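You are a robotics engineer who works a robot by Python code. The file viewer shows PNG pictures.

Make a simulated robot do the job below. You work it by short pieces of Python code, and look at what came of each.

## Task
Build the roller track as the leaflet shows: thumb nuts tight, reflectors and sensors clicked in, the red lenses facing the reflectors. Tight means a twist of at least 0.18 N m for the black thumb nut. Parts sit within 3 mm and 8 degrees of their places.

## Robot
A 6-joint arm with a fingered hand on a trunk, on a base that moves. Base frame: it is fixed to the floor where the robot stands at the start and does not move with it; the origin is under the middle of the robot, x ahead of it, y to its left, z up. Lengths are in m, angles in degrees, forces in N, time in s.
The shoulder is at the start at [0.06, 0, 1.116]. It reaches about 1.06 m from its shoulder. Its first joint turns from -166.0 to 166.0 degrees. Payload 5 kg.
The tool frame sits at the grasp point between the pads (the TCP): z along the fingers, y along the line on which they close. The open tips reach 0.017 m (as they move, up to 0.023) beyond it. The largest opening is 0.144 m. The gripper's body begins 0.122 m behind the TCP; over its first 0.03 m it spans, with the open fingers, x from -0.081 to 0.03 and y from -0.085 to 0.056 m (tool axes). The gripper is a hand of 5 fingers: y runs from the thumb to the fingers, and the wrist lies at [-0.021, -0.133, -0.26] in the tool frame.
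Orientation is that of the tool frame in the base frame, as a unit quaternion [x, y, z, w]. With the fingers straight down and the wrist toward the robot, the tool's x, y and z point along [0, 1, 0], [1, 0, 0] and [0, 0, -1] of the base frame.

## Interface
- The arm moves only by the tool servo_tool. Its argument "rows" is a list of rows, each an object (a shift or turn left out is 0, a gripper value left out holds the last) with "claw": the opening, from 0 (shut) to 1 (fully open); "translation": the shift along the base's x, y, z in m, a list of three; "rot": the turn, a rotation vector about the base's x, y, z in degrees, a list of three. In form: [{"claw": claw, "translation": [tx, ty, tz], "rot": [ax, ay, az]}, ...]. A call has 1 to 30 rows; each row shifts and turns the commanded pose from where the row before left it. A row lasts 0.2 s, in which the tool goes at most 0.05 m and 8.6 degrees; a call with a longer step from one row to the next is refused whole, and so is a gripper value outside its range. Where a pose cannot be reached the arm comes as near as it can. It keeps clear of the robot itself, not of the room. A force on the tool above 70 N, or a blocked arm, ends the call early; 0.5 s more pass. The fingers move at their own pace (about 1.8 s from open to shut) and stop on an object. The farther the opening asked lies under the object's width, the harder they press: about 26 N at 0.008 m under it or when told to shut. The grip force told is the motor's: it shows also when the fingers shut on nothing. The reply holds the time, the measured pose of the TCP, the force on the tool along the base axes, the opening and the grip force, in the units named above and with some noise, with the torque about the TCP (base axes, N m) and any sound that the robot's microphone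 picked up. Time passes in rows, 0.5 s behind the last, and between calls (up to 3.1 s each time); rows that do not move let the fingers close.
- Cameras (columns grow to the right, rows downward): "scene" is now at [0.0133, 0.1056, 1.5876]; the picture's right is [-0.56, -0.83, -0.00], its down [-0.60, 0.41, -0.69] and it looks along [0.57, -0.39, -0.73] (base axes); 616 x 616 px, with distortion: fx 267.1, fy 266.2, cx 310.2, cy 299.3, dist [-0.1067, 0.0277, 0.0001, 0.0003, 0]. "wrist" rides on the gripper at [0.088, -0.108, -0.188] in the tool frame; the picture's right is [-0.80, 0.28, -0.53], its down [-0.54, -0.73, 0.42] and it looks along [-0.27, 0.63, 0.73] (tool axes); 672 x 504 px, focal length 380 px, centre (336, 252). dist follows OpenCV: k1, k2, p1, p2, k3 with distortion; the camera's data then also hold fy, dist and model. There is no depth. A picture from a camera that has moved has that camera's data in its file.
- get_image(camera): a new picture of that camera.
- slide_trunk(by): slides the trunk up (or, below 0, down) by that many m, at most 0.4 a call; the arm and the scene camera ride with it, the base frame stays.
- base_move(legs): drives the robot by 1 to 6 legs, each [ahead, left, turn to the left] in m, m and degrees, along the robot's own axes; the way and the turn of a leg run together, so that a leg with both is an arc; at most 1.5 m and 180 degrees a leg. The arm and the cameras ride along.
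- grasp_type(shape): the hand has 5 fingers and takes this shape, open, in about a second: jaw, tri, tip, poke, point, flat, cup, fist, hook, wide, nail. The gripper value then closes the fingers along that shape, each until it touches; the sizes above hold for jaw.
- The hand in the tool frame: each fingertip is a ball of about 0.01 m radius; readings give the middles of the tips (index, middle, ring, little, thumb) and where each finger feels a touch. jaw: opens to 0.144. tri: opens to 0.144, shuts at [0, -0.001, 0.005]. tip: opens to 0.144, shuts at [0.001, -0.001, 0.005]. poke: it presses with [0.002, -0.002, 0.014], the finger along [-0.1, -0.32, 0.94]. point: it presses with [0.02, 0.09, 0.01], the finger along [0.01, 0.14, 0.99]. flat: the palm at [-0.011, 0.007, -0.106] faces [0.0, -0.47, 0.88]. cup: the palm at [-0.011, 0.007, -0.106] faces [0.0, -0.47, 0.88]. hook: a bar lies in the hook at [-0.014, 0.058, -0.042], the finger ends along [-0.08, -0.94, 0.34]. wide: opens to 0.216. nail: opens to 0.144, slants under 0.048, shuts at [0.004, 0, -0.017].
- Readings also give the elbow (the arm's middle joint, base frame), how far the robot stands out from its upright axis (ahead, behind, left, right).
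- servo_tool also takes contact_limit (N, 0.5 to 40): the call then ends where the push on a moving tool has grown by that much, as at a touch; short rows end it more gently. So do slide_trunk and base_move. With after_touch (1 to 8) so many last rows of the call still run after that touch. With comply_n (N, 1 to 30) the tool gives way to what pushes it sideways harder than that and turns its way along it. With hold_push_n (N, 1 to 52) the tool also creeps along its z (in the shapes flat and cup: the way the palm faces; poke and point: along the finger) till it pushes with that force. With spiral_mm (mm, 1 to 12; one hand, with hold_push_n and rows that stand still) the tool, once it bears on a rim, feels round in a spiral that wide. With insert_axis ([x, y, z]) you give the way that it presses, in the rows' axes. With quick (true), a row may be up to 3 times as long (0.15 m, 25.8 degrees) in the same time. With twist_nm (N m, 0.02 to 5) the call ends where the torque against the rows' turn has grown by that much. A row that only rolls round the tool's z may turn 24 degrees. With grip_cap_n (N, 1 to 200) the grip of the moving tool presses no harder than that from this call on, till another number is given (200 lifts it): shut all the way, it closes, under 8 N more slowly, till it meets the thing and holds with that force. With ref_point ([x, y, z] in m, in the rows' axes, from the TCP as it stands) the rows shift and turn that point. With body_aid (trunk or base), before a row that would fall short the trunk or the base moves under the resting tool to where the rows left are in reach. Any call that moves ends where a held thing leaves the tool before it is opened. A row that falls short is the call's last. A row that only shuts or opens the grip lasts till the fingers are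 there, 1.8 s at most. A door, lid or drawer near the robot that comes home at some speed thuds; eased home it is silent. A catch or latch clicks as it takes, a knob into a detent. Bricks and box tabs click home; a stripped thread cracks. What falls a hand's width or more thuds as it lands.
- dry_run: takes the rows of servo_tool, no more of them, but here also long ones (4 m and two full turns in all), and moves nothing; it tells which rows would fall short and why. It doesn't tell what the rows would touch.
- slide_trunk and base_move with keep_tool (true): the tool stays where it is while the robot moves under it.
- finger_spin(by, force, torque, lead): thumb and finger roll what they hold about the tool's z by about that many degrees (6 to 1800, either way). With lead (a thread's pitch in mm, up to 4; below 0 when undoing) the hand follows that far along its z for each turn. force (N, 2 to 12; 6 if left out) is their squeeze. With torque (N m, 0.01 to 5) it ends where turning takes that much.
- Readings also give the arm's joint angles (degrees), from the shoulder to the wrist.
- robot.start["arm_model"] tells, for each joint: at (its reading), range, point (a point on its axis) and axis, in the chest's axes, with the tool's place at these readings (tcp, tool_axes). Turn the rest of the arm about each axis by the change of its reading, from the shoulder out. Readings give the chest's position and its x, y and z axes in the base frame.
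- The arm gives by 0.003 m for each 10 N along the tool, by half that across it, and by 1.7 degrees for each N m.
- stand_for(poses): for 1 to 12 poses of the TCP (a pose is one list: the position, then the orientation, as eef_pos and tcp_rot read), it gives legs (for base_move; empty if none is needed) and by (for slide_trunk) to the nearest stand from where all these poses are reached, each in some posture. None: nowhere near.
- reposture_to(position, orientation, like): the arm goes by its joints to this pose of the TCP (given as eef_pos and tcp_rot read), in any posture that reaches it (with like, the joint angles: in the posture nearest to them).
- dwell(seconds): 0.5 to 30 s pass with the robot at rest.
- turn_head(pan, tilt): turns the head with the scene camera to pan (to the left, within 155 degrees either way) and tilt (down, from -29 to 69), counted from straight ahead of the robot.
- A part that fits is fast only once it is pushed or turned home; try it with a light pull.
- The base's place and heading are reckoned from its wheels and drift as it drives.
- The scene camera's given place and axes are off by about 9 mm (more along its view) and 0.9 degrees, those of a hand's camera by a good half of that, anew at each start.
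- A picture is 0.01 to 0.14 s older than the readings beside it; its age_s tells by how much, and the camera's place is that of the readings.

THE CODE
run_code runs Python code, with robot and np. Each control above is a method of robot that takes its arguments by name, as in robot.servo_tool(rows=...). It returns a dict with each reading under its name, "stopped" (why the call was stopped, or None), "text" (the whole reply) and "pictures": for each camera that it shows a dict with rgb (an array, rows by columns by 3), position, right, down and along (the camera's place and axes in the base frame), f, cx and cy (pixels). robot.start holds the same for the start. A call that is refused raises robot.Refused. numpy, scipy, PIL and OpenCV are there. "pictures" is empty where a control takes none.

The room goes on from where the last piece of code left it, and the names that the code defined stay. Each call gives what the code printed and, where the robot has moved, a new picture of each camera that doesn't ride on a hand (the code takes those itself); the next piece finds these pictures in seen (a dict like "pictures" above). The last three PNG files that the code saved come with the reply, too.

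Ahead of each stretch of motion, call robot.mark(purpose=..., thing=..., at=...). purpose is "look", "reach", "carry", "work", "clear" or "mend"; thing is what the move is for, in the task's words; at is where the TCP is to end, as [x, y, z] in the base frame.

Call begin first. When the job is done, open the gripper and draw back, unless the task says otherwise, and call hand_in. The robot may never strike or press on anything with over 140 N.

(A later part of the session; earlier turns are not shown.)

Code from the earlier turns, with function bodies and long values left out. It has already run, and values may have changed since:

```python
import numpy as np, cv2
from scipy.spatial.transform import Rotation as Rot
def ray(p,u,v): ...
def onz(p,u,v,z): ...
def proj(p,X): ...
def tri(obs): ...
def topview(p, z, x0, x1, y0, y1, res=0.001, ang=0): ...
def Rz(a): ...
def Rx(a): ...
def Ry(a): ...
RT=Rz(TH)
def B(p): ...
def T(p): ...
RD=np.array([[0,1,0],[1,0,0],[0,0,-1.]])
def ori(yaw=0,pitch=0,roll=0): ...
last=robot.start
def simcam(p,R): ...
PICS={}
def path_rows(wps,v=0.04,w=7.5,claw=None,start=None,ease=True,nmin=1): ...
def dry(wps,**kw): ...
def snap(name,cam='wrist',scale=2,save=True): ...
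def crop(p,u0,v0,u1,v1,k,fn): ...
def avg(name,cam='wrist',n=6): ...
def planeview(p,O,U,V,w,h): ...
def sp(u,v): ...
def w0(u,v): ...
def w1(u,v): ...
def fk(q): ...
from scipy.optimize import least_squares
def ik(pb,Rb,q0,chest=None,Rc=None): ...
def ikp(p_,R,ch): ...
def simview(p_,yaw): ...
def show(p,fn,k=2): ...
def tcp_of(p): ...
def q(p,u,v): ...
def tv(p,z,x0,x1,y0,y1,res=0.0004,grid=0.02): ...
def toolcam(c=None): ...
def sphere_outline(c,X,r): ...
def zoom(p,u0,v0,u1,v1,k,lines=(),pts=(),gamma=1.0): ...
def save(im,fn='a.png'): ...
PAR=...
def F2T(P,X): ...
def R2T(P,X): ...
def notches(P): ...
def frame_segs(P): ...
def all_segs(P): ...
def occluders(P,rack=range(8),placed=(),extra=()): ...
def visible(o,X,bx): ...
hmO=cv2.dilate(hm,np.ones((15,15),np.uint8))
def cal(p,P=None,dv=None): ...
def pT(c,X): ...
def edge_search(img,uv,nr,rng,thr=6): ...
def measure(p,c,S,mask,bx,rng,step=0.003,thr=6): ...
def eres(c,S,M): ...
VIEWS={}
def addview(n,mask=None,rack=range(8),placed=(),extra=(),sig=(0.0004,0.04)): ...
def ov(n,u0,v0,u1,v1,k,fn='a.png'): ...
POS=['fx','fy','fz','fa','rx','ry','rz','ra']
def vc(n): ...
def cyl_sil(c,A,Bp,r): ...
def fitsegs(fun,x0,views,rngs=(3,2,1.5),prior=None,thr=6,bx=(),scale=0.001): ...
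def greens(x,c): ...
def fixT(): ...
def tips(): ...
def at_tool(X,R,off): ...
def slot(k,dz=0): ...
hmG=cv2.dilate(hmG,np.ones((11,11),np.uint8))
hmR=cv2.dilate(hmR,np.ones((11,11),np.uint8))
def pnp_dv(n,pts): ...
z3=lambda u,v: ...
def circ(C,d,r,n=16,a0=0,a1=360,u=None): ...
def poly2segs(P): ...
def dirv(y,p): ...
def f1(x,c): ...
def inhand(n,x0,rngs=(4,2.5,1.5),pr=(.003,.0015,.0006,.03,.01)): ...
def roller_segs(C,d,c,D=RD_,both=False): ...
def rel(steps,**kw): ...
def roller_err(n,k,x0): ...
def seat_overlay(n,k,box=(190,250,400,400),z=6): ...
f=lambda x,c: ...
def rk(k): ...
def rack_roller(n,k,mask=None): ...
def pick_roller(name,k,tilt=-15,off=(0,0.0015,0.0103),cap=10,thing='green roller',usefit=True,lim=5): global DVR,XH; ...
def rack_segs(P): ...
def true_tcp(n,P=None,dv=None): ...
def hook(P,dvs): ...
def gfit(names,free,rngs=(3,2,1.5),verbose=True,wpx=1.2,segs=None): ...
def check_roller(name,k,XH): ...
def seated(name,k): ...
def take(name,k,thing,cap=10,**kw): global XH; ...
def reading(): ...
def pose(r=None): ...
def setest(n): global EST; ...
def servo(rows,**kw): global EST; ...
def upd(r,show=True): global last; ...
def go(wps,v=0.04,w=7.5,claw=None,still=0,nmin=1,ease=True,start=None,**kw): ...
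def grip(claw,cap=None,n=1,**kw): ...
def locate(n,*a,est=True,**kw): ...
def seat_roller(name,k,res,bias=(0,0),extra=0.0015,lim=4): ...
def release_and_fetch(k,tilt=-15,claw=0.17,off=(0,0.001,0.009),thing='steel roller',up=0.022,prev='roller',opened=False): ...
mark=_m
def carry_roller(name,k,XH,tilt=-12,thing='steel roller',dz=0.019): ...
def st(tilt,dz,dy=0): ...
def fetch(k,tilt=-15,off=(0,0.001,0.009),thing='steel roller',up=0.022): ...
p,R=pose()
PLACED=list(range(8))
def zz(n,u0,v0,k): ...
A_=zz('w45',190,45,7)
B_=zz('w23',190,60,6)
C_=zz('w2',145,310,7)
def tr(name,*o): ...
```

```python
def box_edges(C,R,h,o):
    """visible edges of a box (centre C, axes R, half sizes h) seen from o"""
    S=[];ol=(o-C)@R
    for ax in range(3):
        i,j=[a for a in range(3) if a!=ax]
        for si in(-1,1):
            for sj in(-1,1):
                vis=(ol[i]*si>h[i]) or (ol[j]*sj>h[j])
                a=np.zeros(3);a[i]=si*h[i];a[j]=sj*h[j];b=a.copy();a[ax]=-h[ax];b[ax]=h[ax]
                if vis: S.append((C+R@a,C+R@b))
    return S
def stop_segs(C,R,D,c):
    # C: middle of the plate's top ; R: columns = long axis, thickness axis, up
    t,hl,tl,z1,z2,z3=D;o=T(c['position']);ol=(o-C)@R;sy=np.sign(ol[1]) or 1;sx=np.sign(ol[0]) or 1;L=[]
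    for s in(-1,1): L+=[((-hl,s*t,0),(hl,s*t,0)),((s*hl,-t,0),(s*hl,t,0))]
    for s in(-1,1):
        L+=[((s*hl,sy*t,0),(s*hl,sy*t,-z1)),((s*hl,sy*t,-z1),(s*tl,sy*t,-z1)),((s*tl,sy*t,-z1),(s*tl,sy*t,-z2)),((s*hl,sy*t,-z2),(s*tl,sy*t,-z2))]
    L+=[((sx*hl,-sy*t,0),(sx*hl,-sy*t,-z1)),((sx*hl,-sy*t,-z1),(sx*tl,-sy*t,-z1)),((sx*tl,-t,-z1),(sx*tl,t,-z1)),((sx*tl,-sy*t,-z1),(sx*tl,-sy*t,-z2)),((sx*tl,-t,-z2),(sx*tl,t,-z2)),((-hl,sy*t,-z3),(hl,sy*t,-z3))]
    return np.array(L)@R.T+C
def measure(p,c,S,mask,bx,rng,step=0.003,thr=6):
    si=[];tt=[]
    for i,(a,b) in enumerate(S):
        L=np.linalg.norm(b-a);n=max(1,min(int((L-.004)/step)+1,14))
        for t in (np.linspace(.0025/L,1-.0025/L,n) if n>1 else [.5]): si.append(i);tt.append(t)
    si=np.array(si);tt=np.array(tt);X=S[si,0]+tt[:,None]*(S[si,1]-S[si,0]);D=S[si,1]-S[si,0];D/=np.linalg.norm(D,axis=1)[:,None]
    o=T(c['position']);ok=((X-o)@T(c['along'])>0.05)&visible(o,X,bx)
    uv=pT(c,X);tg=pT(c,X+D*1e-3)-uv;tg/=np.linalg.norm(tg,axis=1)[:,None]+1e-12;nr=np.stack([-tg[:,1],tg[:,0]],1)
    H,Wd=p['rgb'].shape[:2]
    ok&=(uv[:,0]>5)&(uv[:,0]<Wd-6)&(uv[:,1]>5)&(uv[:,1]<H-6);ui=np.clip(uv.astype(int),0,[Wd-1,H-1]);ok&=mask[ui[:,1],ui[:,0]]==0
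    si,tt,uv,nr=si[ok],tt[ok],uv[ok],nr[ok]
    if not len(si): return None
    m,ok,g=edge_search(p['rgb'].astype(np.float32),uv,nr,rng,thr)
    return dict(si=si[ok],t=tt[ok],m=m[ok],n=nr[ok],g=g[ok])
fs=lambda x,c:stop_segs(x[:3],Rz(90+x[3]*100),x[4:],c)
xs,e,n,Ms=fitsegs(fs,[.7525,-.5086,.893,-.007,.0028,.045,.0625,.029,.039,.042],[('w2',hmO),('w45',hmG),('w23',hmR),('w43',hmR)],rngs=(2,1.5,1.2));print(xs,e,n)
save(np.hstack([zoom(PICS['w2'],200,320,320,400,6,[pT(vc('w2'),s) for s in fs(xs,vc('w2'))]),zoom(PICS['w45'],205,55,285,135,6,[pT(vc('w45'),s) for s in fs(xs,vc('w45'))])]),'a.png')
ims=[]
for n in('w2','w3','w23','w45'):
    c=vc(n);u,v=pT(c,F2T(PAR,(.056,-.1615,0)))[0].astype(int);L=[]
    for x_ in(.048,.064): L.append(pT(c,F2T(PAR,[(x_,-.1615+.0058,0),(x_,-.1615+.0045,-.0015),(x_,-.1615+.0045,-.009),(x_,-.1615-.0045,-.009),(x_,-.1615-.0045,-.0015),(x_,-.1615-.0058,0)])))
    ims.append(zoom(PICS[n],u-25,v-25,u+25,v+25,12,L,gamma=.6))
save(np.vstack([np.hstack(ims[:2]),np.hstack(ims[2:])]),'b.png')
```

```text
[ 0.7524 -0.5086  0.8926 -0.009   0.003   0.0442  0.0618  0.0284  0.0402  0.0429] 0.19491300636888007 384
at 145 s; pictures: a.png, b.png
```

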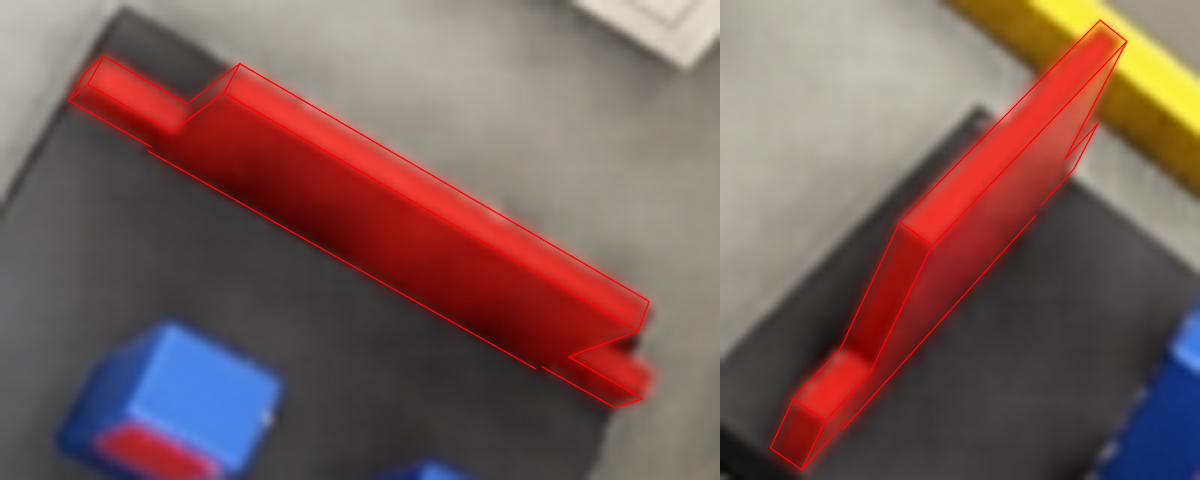

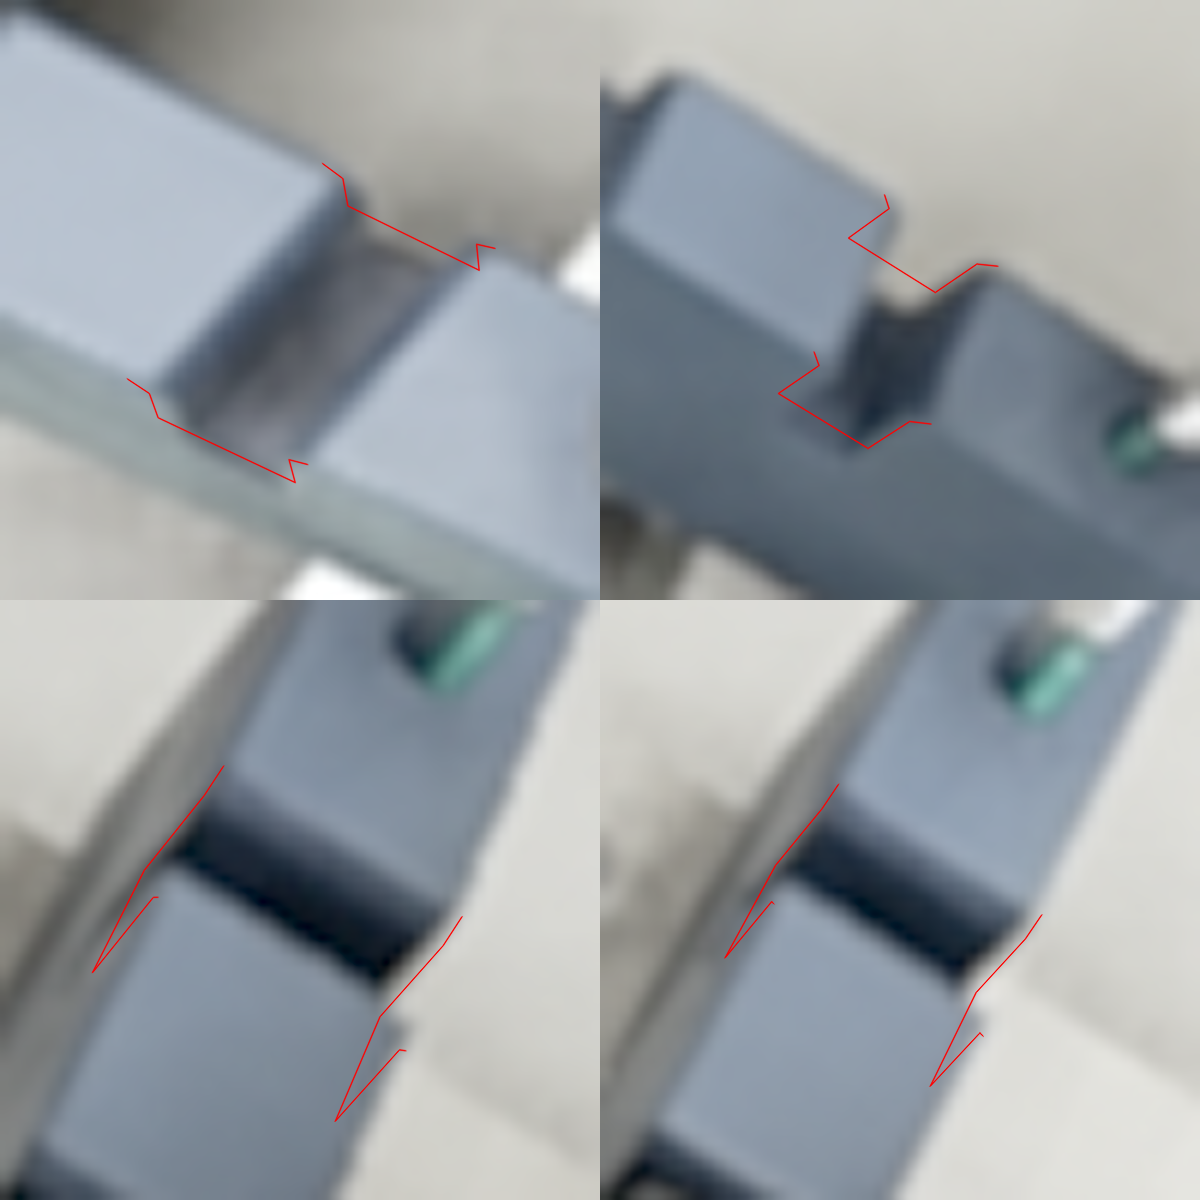

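```python
PAR['w9']=0.005
_fs=frame_segs
def frame_segs(P):
    S=[];N=notches(P);ws=[P['wn']]*8+[P['w9']];ed=[P['L']]+[e for n,w in zip(N,ws) for e in (n+w,n-w)]+[-P['L']]
    for s in (-1,1):
        for k in range(10):
            y0,y1=ed[2*k],ed[2*k+1];a,b=s*P['a'],s*P['b']
            S+=[((a,y0,0),(a,y1,0)),((b,y0,0),(b,y1,0)),((a,y0,0),(b,y0,0)),((a,y1,0),(b,y1,0))]
        for y in (P['s1'],P['s2']):
            b,o,w=s*P['b'],s*P['so'],P['sw'];S+=[((b,y+w,0),(o,y+w,0)),((b,y-w,0),(o,y-w,0)),((o,y+w,0),(o,y-w,0))]
            hx,hy=(P['hbx'],P['hby']) if s>0 else (P['hfx'],P['hfy']);c=s*(P['hx'] if s>0 else P['hxf'])
            C=[(c-hx,y-hy,0),(c+hx,y-hy,0),(c+hx,y+hy,0),(c-hx,y+hy,0)];S+=[(C[i],C[(i+1)%4]) for i in range(4)]
        y=s*P['cy'];z=P['cz']
        for e in (-1,1):
            S+=[((-P['cx'],y+e*P['cw'],z),(P['cx'],y+e*P['cw'],z)),((e*P['cx'],y-P['cw'],z),(e*P['cx'],y+P['cw'],z))]
        for e in (-1,1):
            S+=[((s*P['a'],e*P['cy']-P['cw'],z),(s*P['a'],e*P['cy']+P['cw'],z)),((s*P['b'],e*P['cy']-P['cw'],z),(s*P['b'],e*P['cy']+P['cw'],z))]
    return F2T(P,S)
PAR['hxf']=PAR['hx']
NM=['w2','w3','w4','w5b','w6','w10','w12','w13','w16','w18','w19','w23','w25','w28','w31','w36','w43','w45','w30']
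for n in NM: VIEWS[n]['sig']=(0.0008,0.08)
gfit(NM,POS+['n9','w9','cz','hxf','hfx','hfy','d0','d1','d2','t0','t1','t2'],(1.5,))
xs,e,n,Ms=fitsegs(fs,xs,[('w2',hmO),('w45',hmG),('w23',hmR),('w43',hmR)],rngs=(2,1.5,1.2));print(xs,e,n)
```

```text
fx=0.6065(0.0003) fy=-0.1668(0.0003) fz=0.8999(0.0005) fa=-0.5572(0.0646) rx=0.5443(0.0004) ry=0.2040(0.0003) rz=0.8659(0.0005) ra=-0.5926(0.0701) n9=-0.1624(0.0002) w9=0.0042(0.0002) cz=-0.0403(0.0002) hxf=0.0791(0.0002) hfx=0.0032(0.0002) hfy=0.0083(0.0003) d0=-0.5922(0.0499) d1=-0.3917(0.0507) d2=0.2459(0.0510) t0=0.0024(0.0004) t1=-0.0027(0.0004) t2=-0.0093(0.0004)
hook [-0.8 -0.5 -0.9 -0.6 -1.4  0.4]
w2 86 med 0.46 dv mm [-0.46 -0.27  0.25] deg [-0.014  0.025 -0.003]
w3 484 med 0.2 dv mm [-0.18 -1.13 -0.16] deg [-0.095  0.008  0.064]
w4 613 med 0.16 dv mm [ 0.69 -0.12 -0.24] deg [-0.038  0.028  0.018]
w5b 511 med 0.19 dv mm [ 0.62  0.45 -0.01] deg [ 0.005 -0.022 -0.037]
w6 286 med 0.14 dv mm [-0.04 -0.68 -0.27] deg [-0.008  0.011  0.027]
w10 246 med 0.16 dv mm [-0.65  0.16  0.23] deg [ 0.017  0.051 -0.021]
w12 354 med 0.33 dv mm [ 0.65 -0.06  0.22] deg [-0.056 -0.03  -0.07 ]
w13 348 med 0.27 dv mm [ 0.42 -0.11 -0.59] deg [-0.04  -0.034 -0.026]
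w16 338 med 0.26 dv mm [0.45 0.17 0.49] deg [-0.025 -0.023 -0.007]
w18 260 med 0.13 dv mm [-0.5  -0.11 -0.61] deg [0.046 0.031 0.004]
w19 220 med 0.26 dv mm [ 0.02 -0.23  0.36] deg [0.001 0.016 0.009]
w23 175 med 0.28 dv mm [-0.16 -0.19  0.09] deg [-0.006 -0.008 -0.013]
w25 341 med 0.28 dv mm [-0.11  0.38 -0.27] deg [ 0.036 -0.003 -0.004]
w28 370 med 0.31 dv mm [-0.28  0.54 -0.51] deg [ 0.016 -0.015 -0.025]
w31 256 med 0.31 dv mm [-0.67  0.63  0.36] deg [0.019 0.03  0.044]
w36 318 med 0.33 dv mm [0.24 0.61 0.27] deg [0.027 0.004 0.015]
w43 186 med 0.3 dv mm [-0.32 -0.27  0.17] deg [-0.013  0.014 -0.045]
w45 197 med 0.3 dv mm [0.34 0.26 0.19] deg [-0.016 -0.023 -0.046]
w30 164 med 0.18 dv mm [-0.06 -0.04  0.02] deg [-0.016  0.01   0.057]
[ 0.7535 -0.5087  0.892  -0.0079  0.003   0.0443  0.0616  0.0285  0.0403  0.043 ] 0.20225741565829528 385
at 145 s; pictures: none, as the robot has not moved
```

```python
setest('w45')
def ypr(R): return Rot.from_matrix(RT.T@R@RD.T).as_euler('ZYX',degrees=True)
def run(wps,purpose,thing,at=None,**kw):
    kk={k:kw[k] for k in('v','w','claw','ease') if k in kw}
    rows=path_rows(wps,**kk)
    if len(rows)>30:
        p,R=pose();rows=path_rows(wps,v=0.049,w=8.4,ease=False)[:30]
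    r=robot.dry_run(rows=rows)
    if 'would fall short' in r['text']: print(r['text']);return None
    mark(purpose,thing,wps[-1][0] if at is None else at);return go(wps,**kw)
ST=xs[:3].copy();Rs=ori(xs[3]*100);pg=ST+[0,0,-0.010+0.0047]
run([([0.635,-0.30,0.965],ori(-75,-3)),([0.735,-0.48,0.96],ori(-12)),(pg+[0,0,0.036],Rs)],'reach','red end stop',pg,claw=0.125)
print(tips(),last['joint angles'])
W46=avg('w46',n=4);show(W46,'a.png')
```

```text
t=149.1 T=[ 0.7542 -0.5082  0.9221] ypr=[-0.9  -0.05  0.2 ] F=[ 0.3 -0.5  0.2] tq=[ 0.   -0.02  0.02] w=0.0178 gf=0.0 stop=None
[[ 0.0124  0.0192  0.0049]
 [-0.0124  0.0187  0.0045]
 [ 0.0001 -0.0206  0.0044]] [49.5, 24.0, 0.0, 85.5, 17.1, 50.0, -65.0]
at 149 s; pictures: scene, a.png
```

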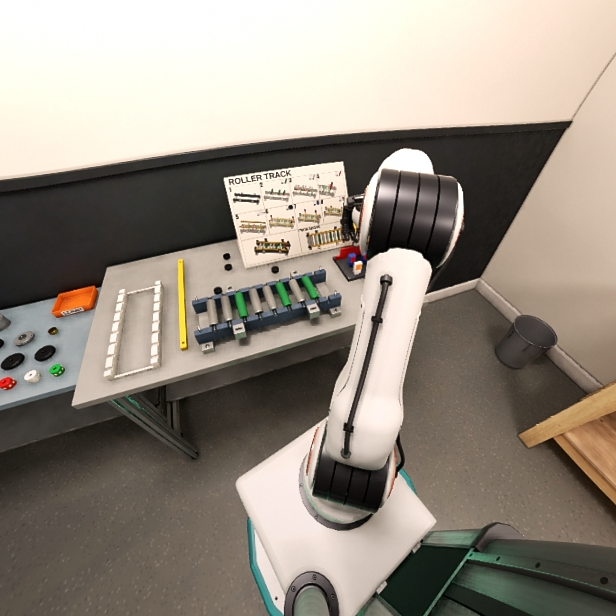

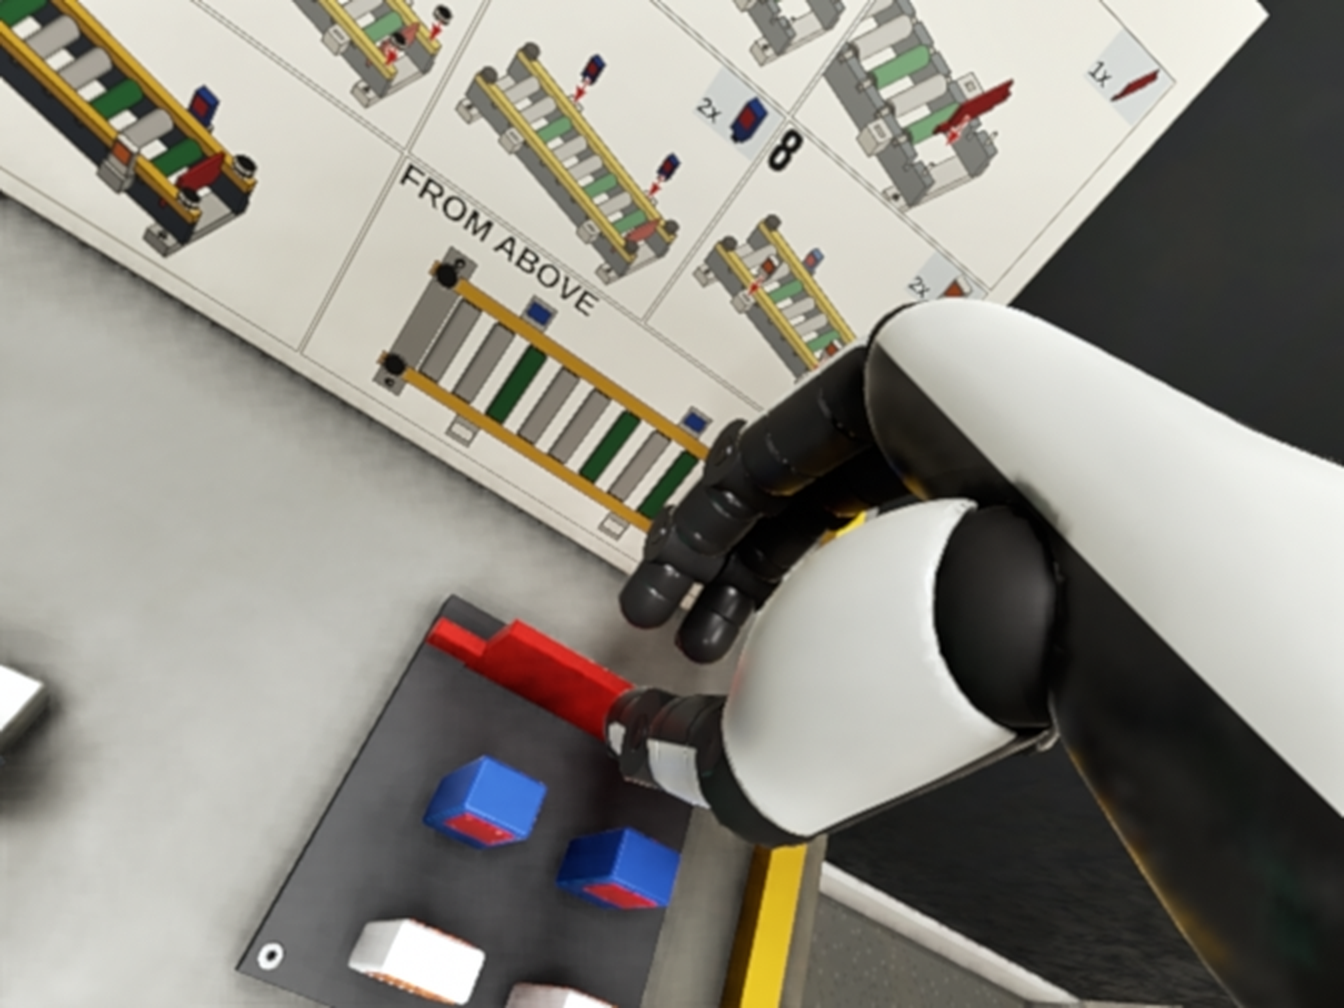

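```python
TP=dict(tx=0.708,ty=-0.5085,tz=0.851,ta=-0.6,thx=0.0635,thy=0.062,
 stx=xs[0],sty=xs[1],stz=xs[2],sta=xs[3]*100,
 s1x=0.703,s1y=-0.4835,s2x=0.7025,s2y=-0.5335,sz=0.8985,shx=0.008,shy=0.0108,sh=0.040,
 r1x=0.660,r1y=-0.483,r2x=0.6595,r2y=-0.533,rz=0.8985,rhx=0.0058,rhy=0.0122,rh=0.040)
SD=xs[4:].copy()
def part_box(P,k):
    t=k[0];h=np.array([P[t+'hx'],P[t+'hy'],P[t+'h']/2]);return np.array([P[k+'x'],P[k+'y'],P[t+'z']-h[2]]),Rz(P['ta']),h
def tray_segs(P,c0,have=('st','s1','s2','r1','r2')):
    o=T(c0['position']);R=Rz(P['ta']);C=np.array([P['tx'],P['ty'],P['tz']])
    q4=[C+R@np.array([a*P['thx'],b*P['thy'],0]) for a,b in((1,1),(1,-1),(-1,-1),(-1,1))]
    S=[(q4[i],q4[(i+1)%4]) for i in range(4)]
    for k in have:
        if k=='st': S+=list(stop_segs(np.array([P['stx'],P['sty'],P['stz']]),Rz(90+P['sta']),SD,c0))
        else:
            C0,R0_,h0=part_box(TP,k);ol=(o-C0)@R0_;C,R,h=part_box(P,k)
            for ax in range(3):
                i,j=[a for a in range(3) if a!=ax]
                for si in(-1,1):
                    for sj in(-1,1):
                        if (ol[i]*si>h0[i]+.002) or (ol[j]*sj>h0[j]+.002):
                            a=np.zeros(3);a[i]=si*h[i];a[j]=sj*h[j];b=a.copy();a[ax]=-h[ax];b[ax]=h[ax];S.append((C+R@a,C+R@b))
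    return np.array(S)
def tray_occ(have=('st','s1','s2','r1','r2')):
    bx=[]
    for k in have:
        if k=='st': bx.append((np.array([TP['stx']-.002,TP['sty']-.043,.85]),np.array([TP['stx']+.002,TP['sty']+.043,TP['stz']-.001])))
        else: C,R,h=part_box(TP,k);bx.append((C-h+.001,C+h-.001))
    return bx
def tfit(names,free,rngs=(2.5,1.5),dvfree=(),sig=(0.0008,0.08),have=('st','s1','s2','r1','r2'),pri=None):
    for rng in rngs:
        c0={n:vc(n) for n in names};Ms={n:measure(PICS[n],c0[n],tray_segs(TP,c0[n],have),VIEWS[n]['mask'],tray_occ(have),rng,step=0.0025) for n in names}
        x0=np.r_[[TP[k] for k in free],np.concatenate([VIEWS[n]['dv'] for n in dvfree]) if dvfree else []]
        sc=np.array([.1 if k in('ta','sta') else .001 for k in free]+[.001,.001,.001,.1,.1,.1]*len(dvfree))
        def f(x,raw=False):
            P=dict(TP);P.update(zip(free,x));out=[];pr=[]
            for n in names:
                dv=VIEWS[n]['dv']
                if n in dvfree: i=len(free)+6*list(dvfree).index(n);dv=x[i:i+6];pr+=list(dv[:3]/sig[0])+list(dv[3:]/sig[1])
                r=eres(cal(PICS[n],PAR,dv),tray_segs(P,c0[n],have),Ms[n]);out.append(r if raw else np.sign(r)*np.sqrt(2*.35**2*np.log1p((r/.35)**2/2))/1.0)
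            if raw: return out
            return np.r_[np.concatenate(out),pr,(x-x0)[:len(free)]/(sc[:len(free)]*5)]
        r=least_squares(f,x0,x_scale=sc,max_nfev=25);res=f(r.x,True);TP.update(zip(free,r.x))
        for i,n in enumerate(dvfree): VIEWS[n]['dv']=r.x[len(free)+6*i:len(free)+6*i+6].copy()
    print(' '.join(f'{k}={TP[k]:.4f}' for k in free))
    for n,e in zip(names,res): print(n,len(e),np.median(np.abs(e)).round(2),(VIEWS[n]['dv'][:3]*1000).round(1),VIEWS[n]['dv'][3:].round(2))
addview('w46',hmG,rack=[],placed=PLACED)
tfit(['w2','w23','w45','w43','w46'],list(TP),dvfree=['w46','w2'])
c=vc('w46');save(zoom(PICS['w46'],110,285,360,504,5,[(pT(c,s),(0,255,0)) for s in tray_segs(TP,c)]))
print(true_tcp('w46')[0])
```

```text
tx=0.7084 ty=-0.5070 tz=0.8519 ta=-0.5582 thx=0.0638 thy=0.0623 stx=0.7534 sty=-0.5080 stz=0.8929 sta=-0.7665 s1x=0.7039 s1y=-0.4829 s2x=0.7032 s2y=-0.5327 sz=0.8985 shx=0.0075 shy=0.0107 sh=0.0403 r1x=0.6605 r1y=-0.4823 r2x=0.6599 r2y=-0.5322 rz=0.8987 rhx=0.0061 rhy=0.0119 rh=0.0403
w2 402 0.28 [ 0.3 -0.2 -0.6] [-0.01  0.02 -0.01]
w23 379 0.23 [-0.2 -0.2  0.1] [-0.01 -0.01 -0.01]
w45 393 0.28 [0.3 0.3 0.2] [-0.02 -0.02 -0.05]
w43 389 0.23 [-0.3 -0.3  0.2] [-0.01  0.01 -0.05]
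w46 285 0.26 [ 0.9 -0.   0.4] [-0.   -0.03  0.  ]
[ 0.7552 -0.5083  0.9226]
at 149 s; pictures: a.png
```

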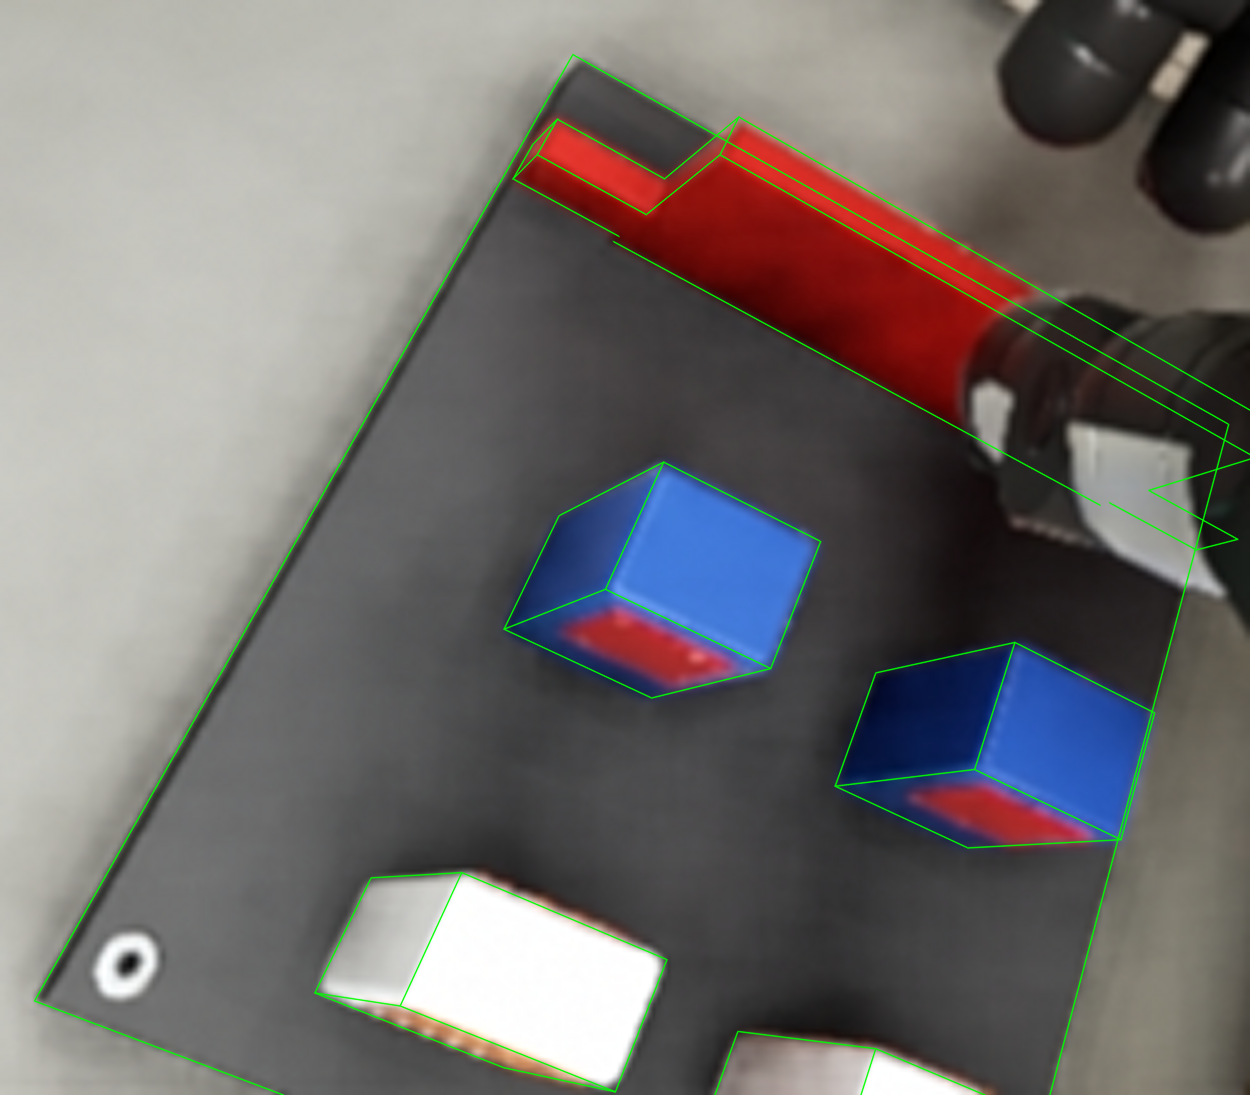

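```python
setest('w46')
ST=np.array([TP['stx'],TP['sty'],TP['stz']]);Rs=ori(-0.65);pg=ST+[0,0,-0.010+0.0047]
go([(pg+[0,0,.018],Rs),(pg,Rs)],v=0.008,contact_limit=4)
def tlocate(n,mask,have,near=None,sig=(0.0008,0.08)):
    addview(n,mask,rack=[],placed=PLACED);tfit([n],[],dvfree=[n],have=have,sig=sig);setest(n)
if not last['stopped']:
    grip(0,12);print(tips())
    W47=avg('w47',n=4);tlocate('w47',hmG,('s1','s2','r1','r2'))
    p,R=true_tcp('w47');print('stop in tool',(ST-p)@R)
    c=vc('w47');save(zoom(W47,160,230,410,450,5,[(pT(c,s),(0,255,0)) for s in tray_segs(TP,c)],gamma=.7))
```

```text
t=151.1 T=[ 0.752  -0.508   0.8868] ypr=[-0.35  0.27 -0.18] F=[-0.1 -0.7  0. ] tq=[0.   0.03 0.02] w=0.0178 gf=0.0 stop=None
t=152.2 T=[ 0.7521 -0.5082  0.8866] ypr=[-0.35  0.27 -0.2 ] F=[ 0.  -0.5  0.7] tq=[-0.   -0.02  0.01] w=0.0024 gf=12.0 stop=None
    mean force: [0.18, 0.17, 0.33] | touch: [[0.0122, 0.0028, 0.0062], [-0.0124, 0.0038, 0.006], -, -, [0.0001, -0.0023, 0.0045]]
[[ 0.0126  0.0109  0.0049]
 [-0.0118  0.0102  0.005 ]
 [ 0.0003 -0.0123  0.0045]]

w47 225 0.33 [1.1 0.4 0.8] [-0.   -0.06 -0.01]
stop in tool [-0.0002  0.0001 -0.0054]
at 152 s; pictures: scene, a.png
```

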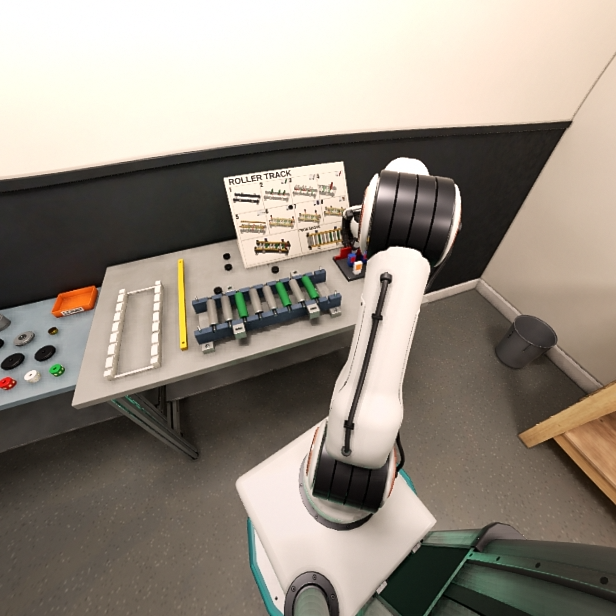

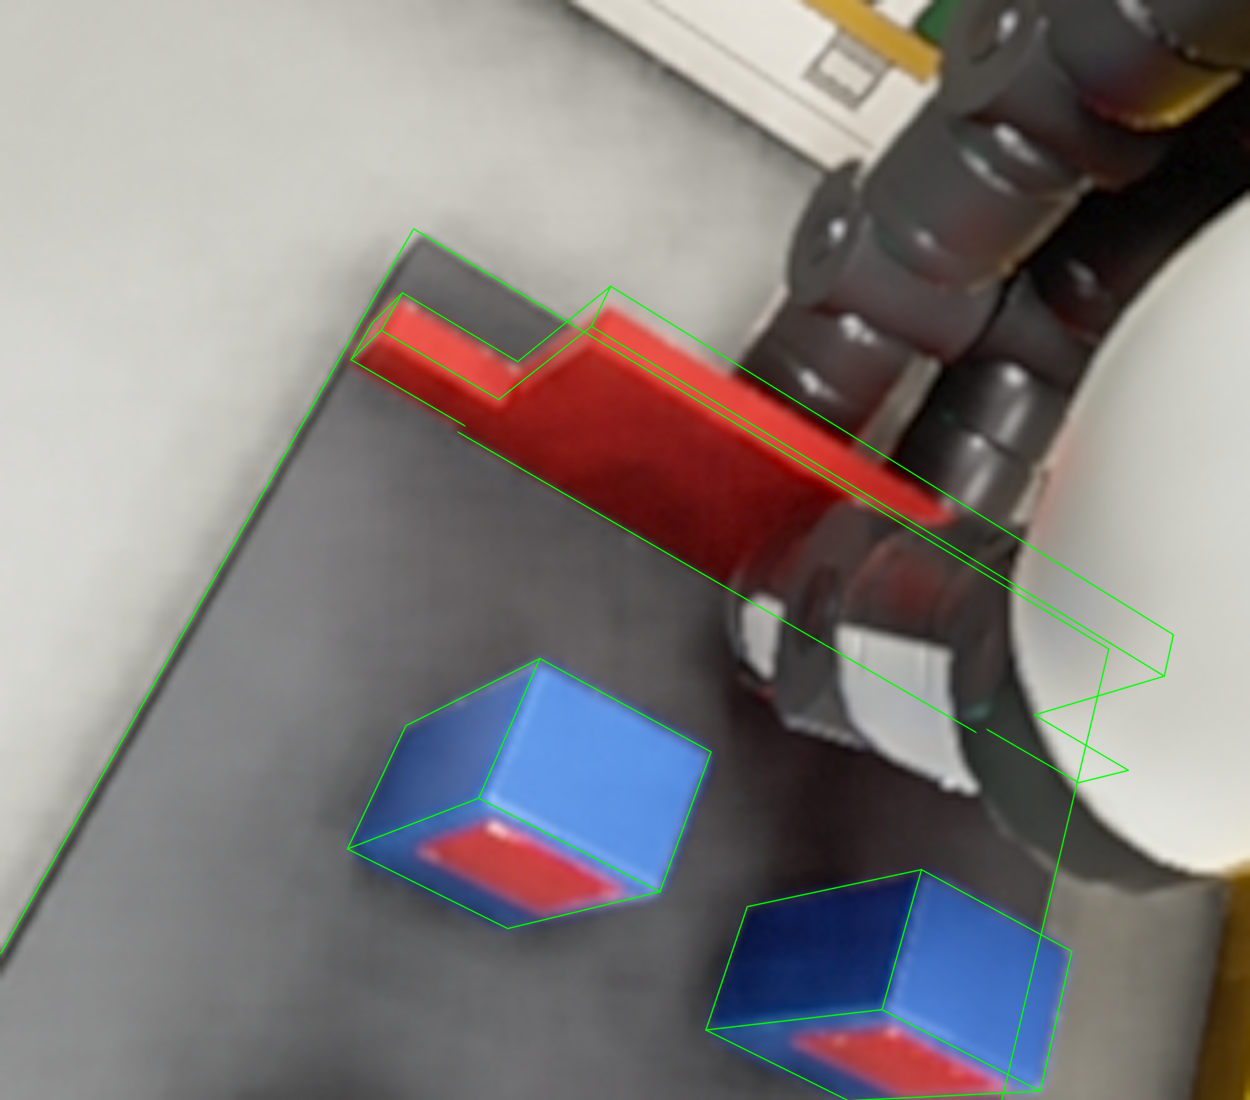

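```python
p,R=pose();p=T(p)
N9=F2T(PAR,(0,PAR['n9'],0));hov=N9+[0.001,0,0.008+0.0403-0.0054]
mark('carry','red end stop',N9+[0,0,0.023])
rows=path_rows([(p+[0,0,.018],None)],v=0.006,ease=False)
wps=[(p+[0,0.002,0.075],ori(-2)),([0.69,-0.43,0.985],ori(-45,1)),(hov+[0.008,-0.008,0.03],ori(-87,2.5)),(hov,ori(PAR['fa']-90,2.5))]
r2=path_rows(wps,start=(B(p+[0,0,.018]),R))
r=robot.dry_run(rows=(rows+r2)[:30]);print(r['text'][:200],len(rows+r2))
if 'would fall short' not in r['text']:
    r=servo(rows,contact_limit=8)
    if not r['stopped']:
        servo(r2);print(tips())
        W48=avg('w48',n=4);show(W48,'a.png')
```

```text
every row is in reach
fingertips at the last pose, as now bent (base frame): [[0.515, -0.48, 0.937], [0.492, -0.474, 0.937], [0.475, -0.451, 1.023], [0.459, -0.447, 1.032], [0.51, -0.455, 0.939]] 19
t=153.5 T=[ 0.7537 -0.5086  0.9053] ypr=[-0.31  0.16 -0.24] F=[ 0.4  0.1 -0.2] tq=[ 0.03 -0.    0.03] w=0.0019 gf=11.8 stop=None
    touch: [[0.0122, 0.0043, 0.005], [-0.0122, 0.0031, 0.0056], -, -, [-0.0003, -0.0025, 0.0035]]
t=157.1 T=[ 0.6028 -0.3288  0.9442] ypr=[-90.73   2.37  -0.35] F=[ 0.5 -0.8 -0.4] tq=[ 0.01 -0.05 -0.03] w=0.0019 gf=11.9 stop=None
    touch: [[0.0119, 0.0048, 0.0051], [-0.0119, 0.0034, 0.005], -, -, [0.0004, -0.0028, 0.0043]]
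[[ 0.0115  0.0106  0.0062]
 [-0.0117  0.0111  0.0068]
 [ 0.0004 -0.0109  0.004 ]]
at 157 s; pictures: scene, a.png
```

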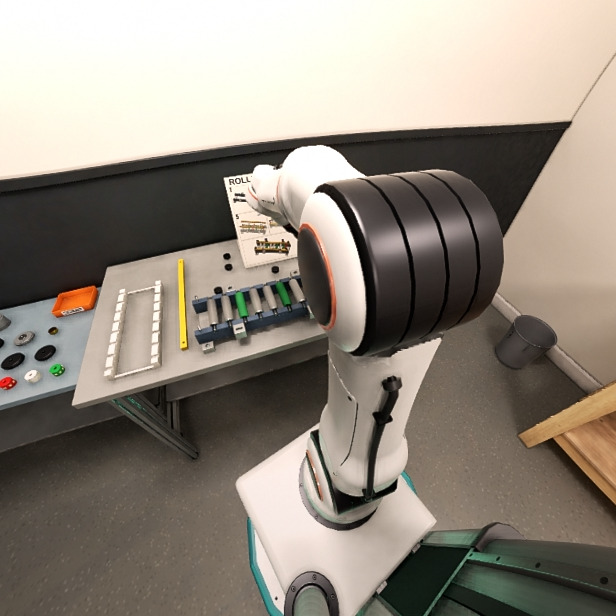

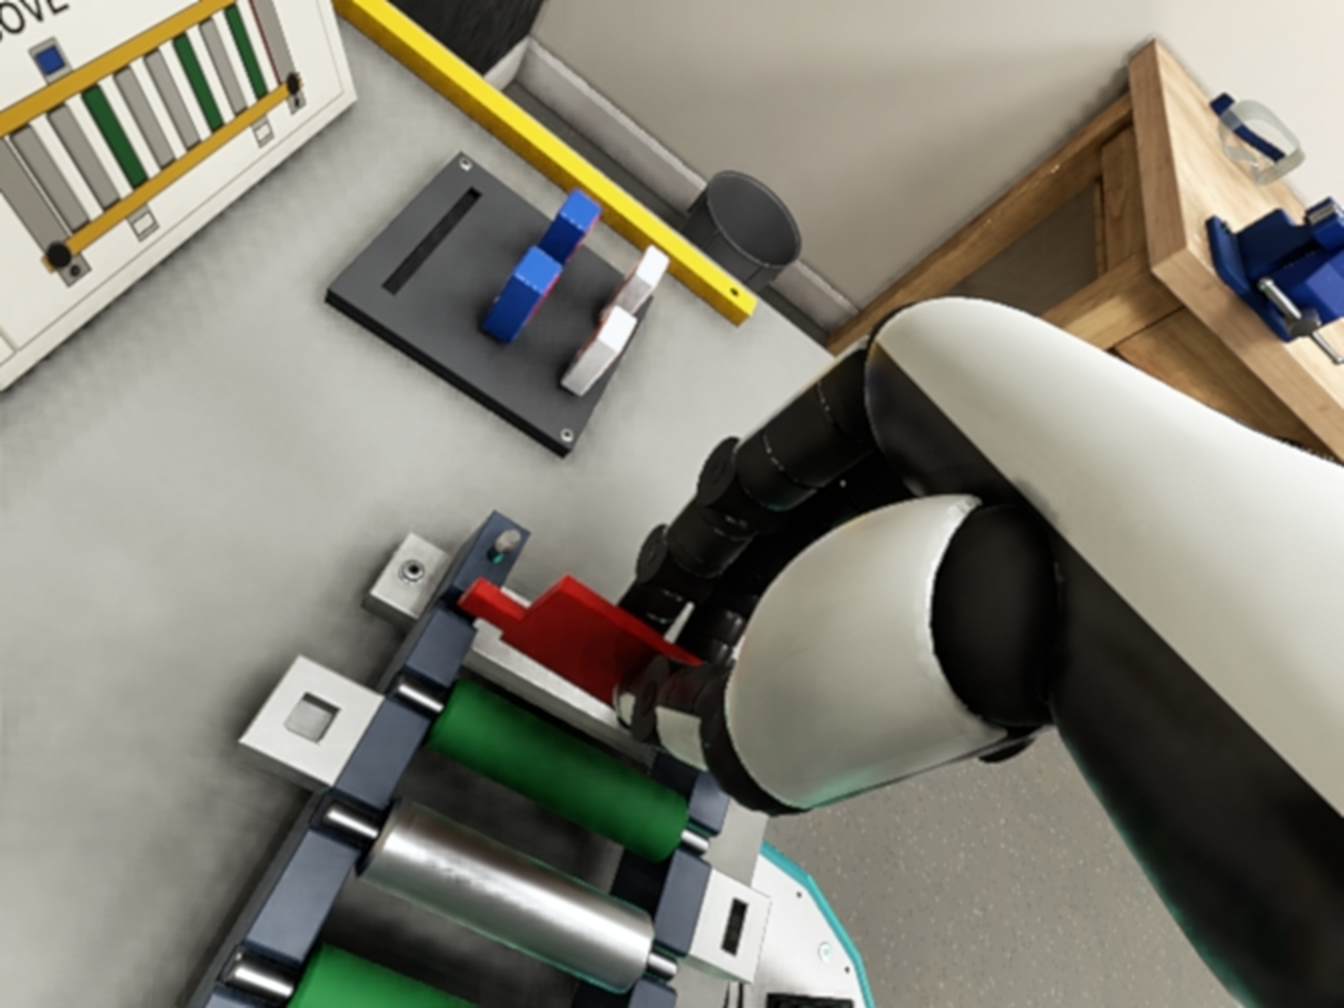

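```python
hmT=np.zeros((504,672),np.uint8)
cv2.fillPoly(hmT,[np.array([(308,302),(322,268),(352,222),(432,170),(442,155),(468,149),(500,154),(672,232),(672,504),(612,504),(550,410),(525,370),(400,408),(372,402),(352,382),(318,368),(305,350),(325,328)],np.int32)],1)
hmT0=cv2.dilate(hmT,np.ones((5,5),np.uint8));hmS=hmT.copy();cv2.fillPoly(hmS,[np.array([(226,300),(238,286),(285,284),(352,330),(310,358),(248,322)],np.int32)],1);hmS=cv2.dilate(hmS,np.ones((9,9),np.uint8))
def stop_check(n,x0,search=0.002,z3=None):
    locate(n,hmS,np.zeros(6),rack=[],placed=PLACED,search=search,near=N9+[.04,0,0],sig=(0.001,0.1))
    p,R=true_tcp(n);RS0=np.array([[1,0,0],[0,-1,0],[0,0,-1.]])
    def pz(x): Q=Rot.from_rotvec(x[3:6]).as_matrix();piv=np.array([0,0,.005]);return p+R@(piv+x[:3]+Q@np.array([0,0,-.0104])),R@Q@RS0
    def f(x,c): C,Q=pz(x);return stop_segs(C,Q,np.r_[SD[:5],x[6]],c)
    x,e,m,Ms=fitsegs(f,x0,[(n,hmT0)],rngs=(3,2,1.2),prior=[.001,.0006,.0006,.05,.02,.02,.005 if z3 is None else 1e-5]);C,Q=pz(x)
    tb=(C+Q@[0,0,-SD[4]]-N9)@Rz(PAR['fa']);rv=np.degrees(Rot.from_matrix(Rz(PAR['fa']).T@Q).as_rotvec())
    print('x',x,round(e,2),m,'| tab bottom rel. notch top mm',(tb*1000).round(1),'rot',rv.round(2))
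    c=vc(n);L=[(pT(c,s),(0,255,0)) for s in f(x,c)]+[(pT(c,s),(0,255,255)) for s in all_segs(PAR)[np.unique(VIEWS[n]['M']['si'])]]
    save(zoom(PICS[n],180,240,380,400,6,L,gamma=.7));return x,tb,rv,C,Q
XS,tb,rv,C,Q=stop_check('w48',np.array([0,0.0003,0,-0.05,0,0,0.048]))
```

```text
w48 dv mm [-0.2 -0.1 -0.2] deg [ 0.02 -0.02  0.03] res 0.33 211
x [0.0011 0.0003 0.0001 0.0298 0.0007 0.0124 0.0483] 0.39 44 | tab bottom rel. notch top mm [-1.4  2.3  9.2] rot [ 4.09  0.31 -0.85]
at 157 s; pictures: a.png
```

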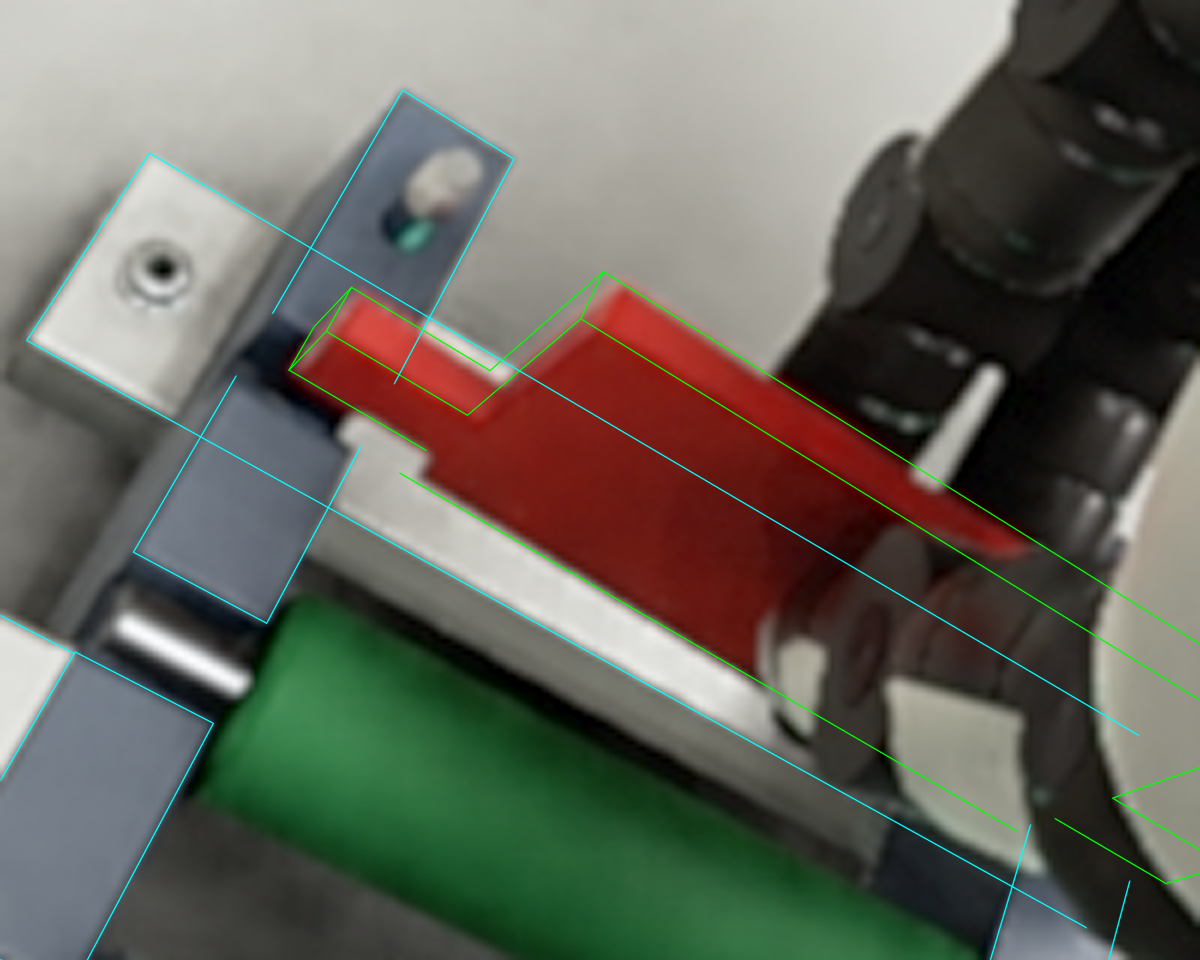

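```python
z6=lambda u,v:((u+.5)/6+180-.5,(v+.5)/6+240-.5)
t,hl,tl,z1,z2,_=SD
pts=[((hl,-t,0),z6(627,285)),((hl,t,0),z6(603,330)),((tl,-t,-z1),z6(363,292)),((tl,t,-z1),z6(339,337)),((tl,t,-z2),z6(291,378)),((hl,t,-z1),z6(478,423)),((hl,-t,-z1),z6(505,382))]
p,R=true_tcp('w48');RS0=np.diag([1.,-1,-1]);c=vc('w48')
def pz(x): Q=Rot.from_rotvec(x[3:6]).as_matrix();piv=np.array([0,0,.005]);return p+R@(piv+x[:3]+Q@np.array([0,0,-.0104])),R@Q@RS0
def g(x): C,Q=pz(x);return np.r_[(pT(c,np.array([a for a,_ in pts])@Q.T+C)-np.array([b for _,b in pts])).ravel()/.5,x/[.002,.0006,.001,.08,.05,.02]]
r=least_squares(g,np.zeros(6),x_scale=.001);print(r.x,r.fun.round(1))
XS,tb,rv,C,Q=stop_check('w48',np.r_[r.x,0.047],search=0)
```

```text
[-0.0007 -0.0003  0.      0.0423  0.0403  0.0033] [-0.2 -0.6  0.6  0.2 -0.1  0.7 -0.3  0.6  1.6 -0.5  0.1  0.4 -1.6 -1.  -0.4 -0.5  0.   0.5  0.8  0.2]
w48 dv mm [-0.2 -0.1 -0.2] deg [ 0.02 -0.02  0.03] res 0.33 211
x [-0.0005 -0.0004  0.0001  0.0484  0.0458  0.0088  0.0464] 0.33 50 | tab bottom rel. notch top mm [-1.6  3.6  9.2] rot [ 5.15 -2.29 -0.71]
at 157 s; pictures: a.png
```

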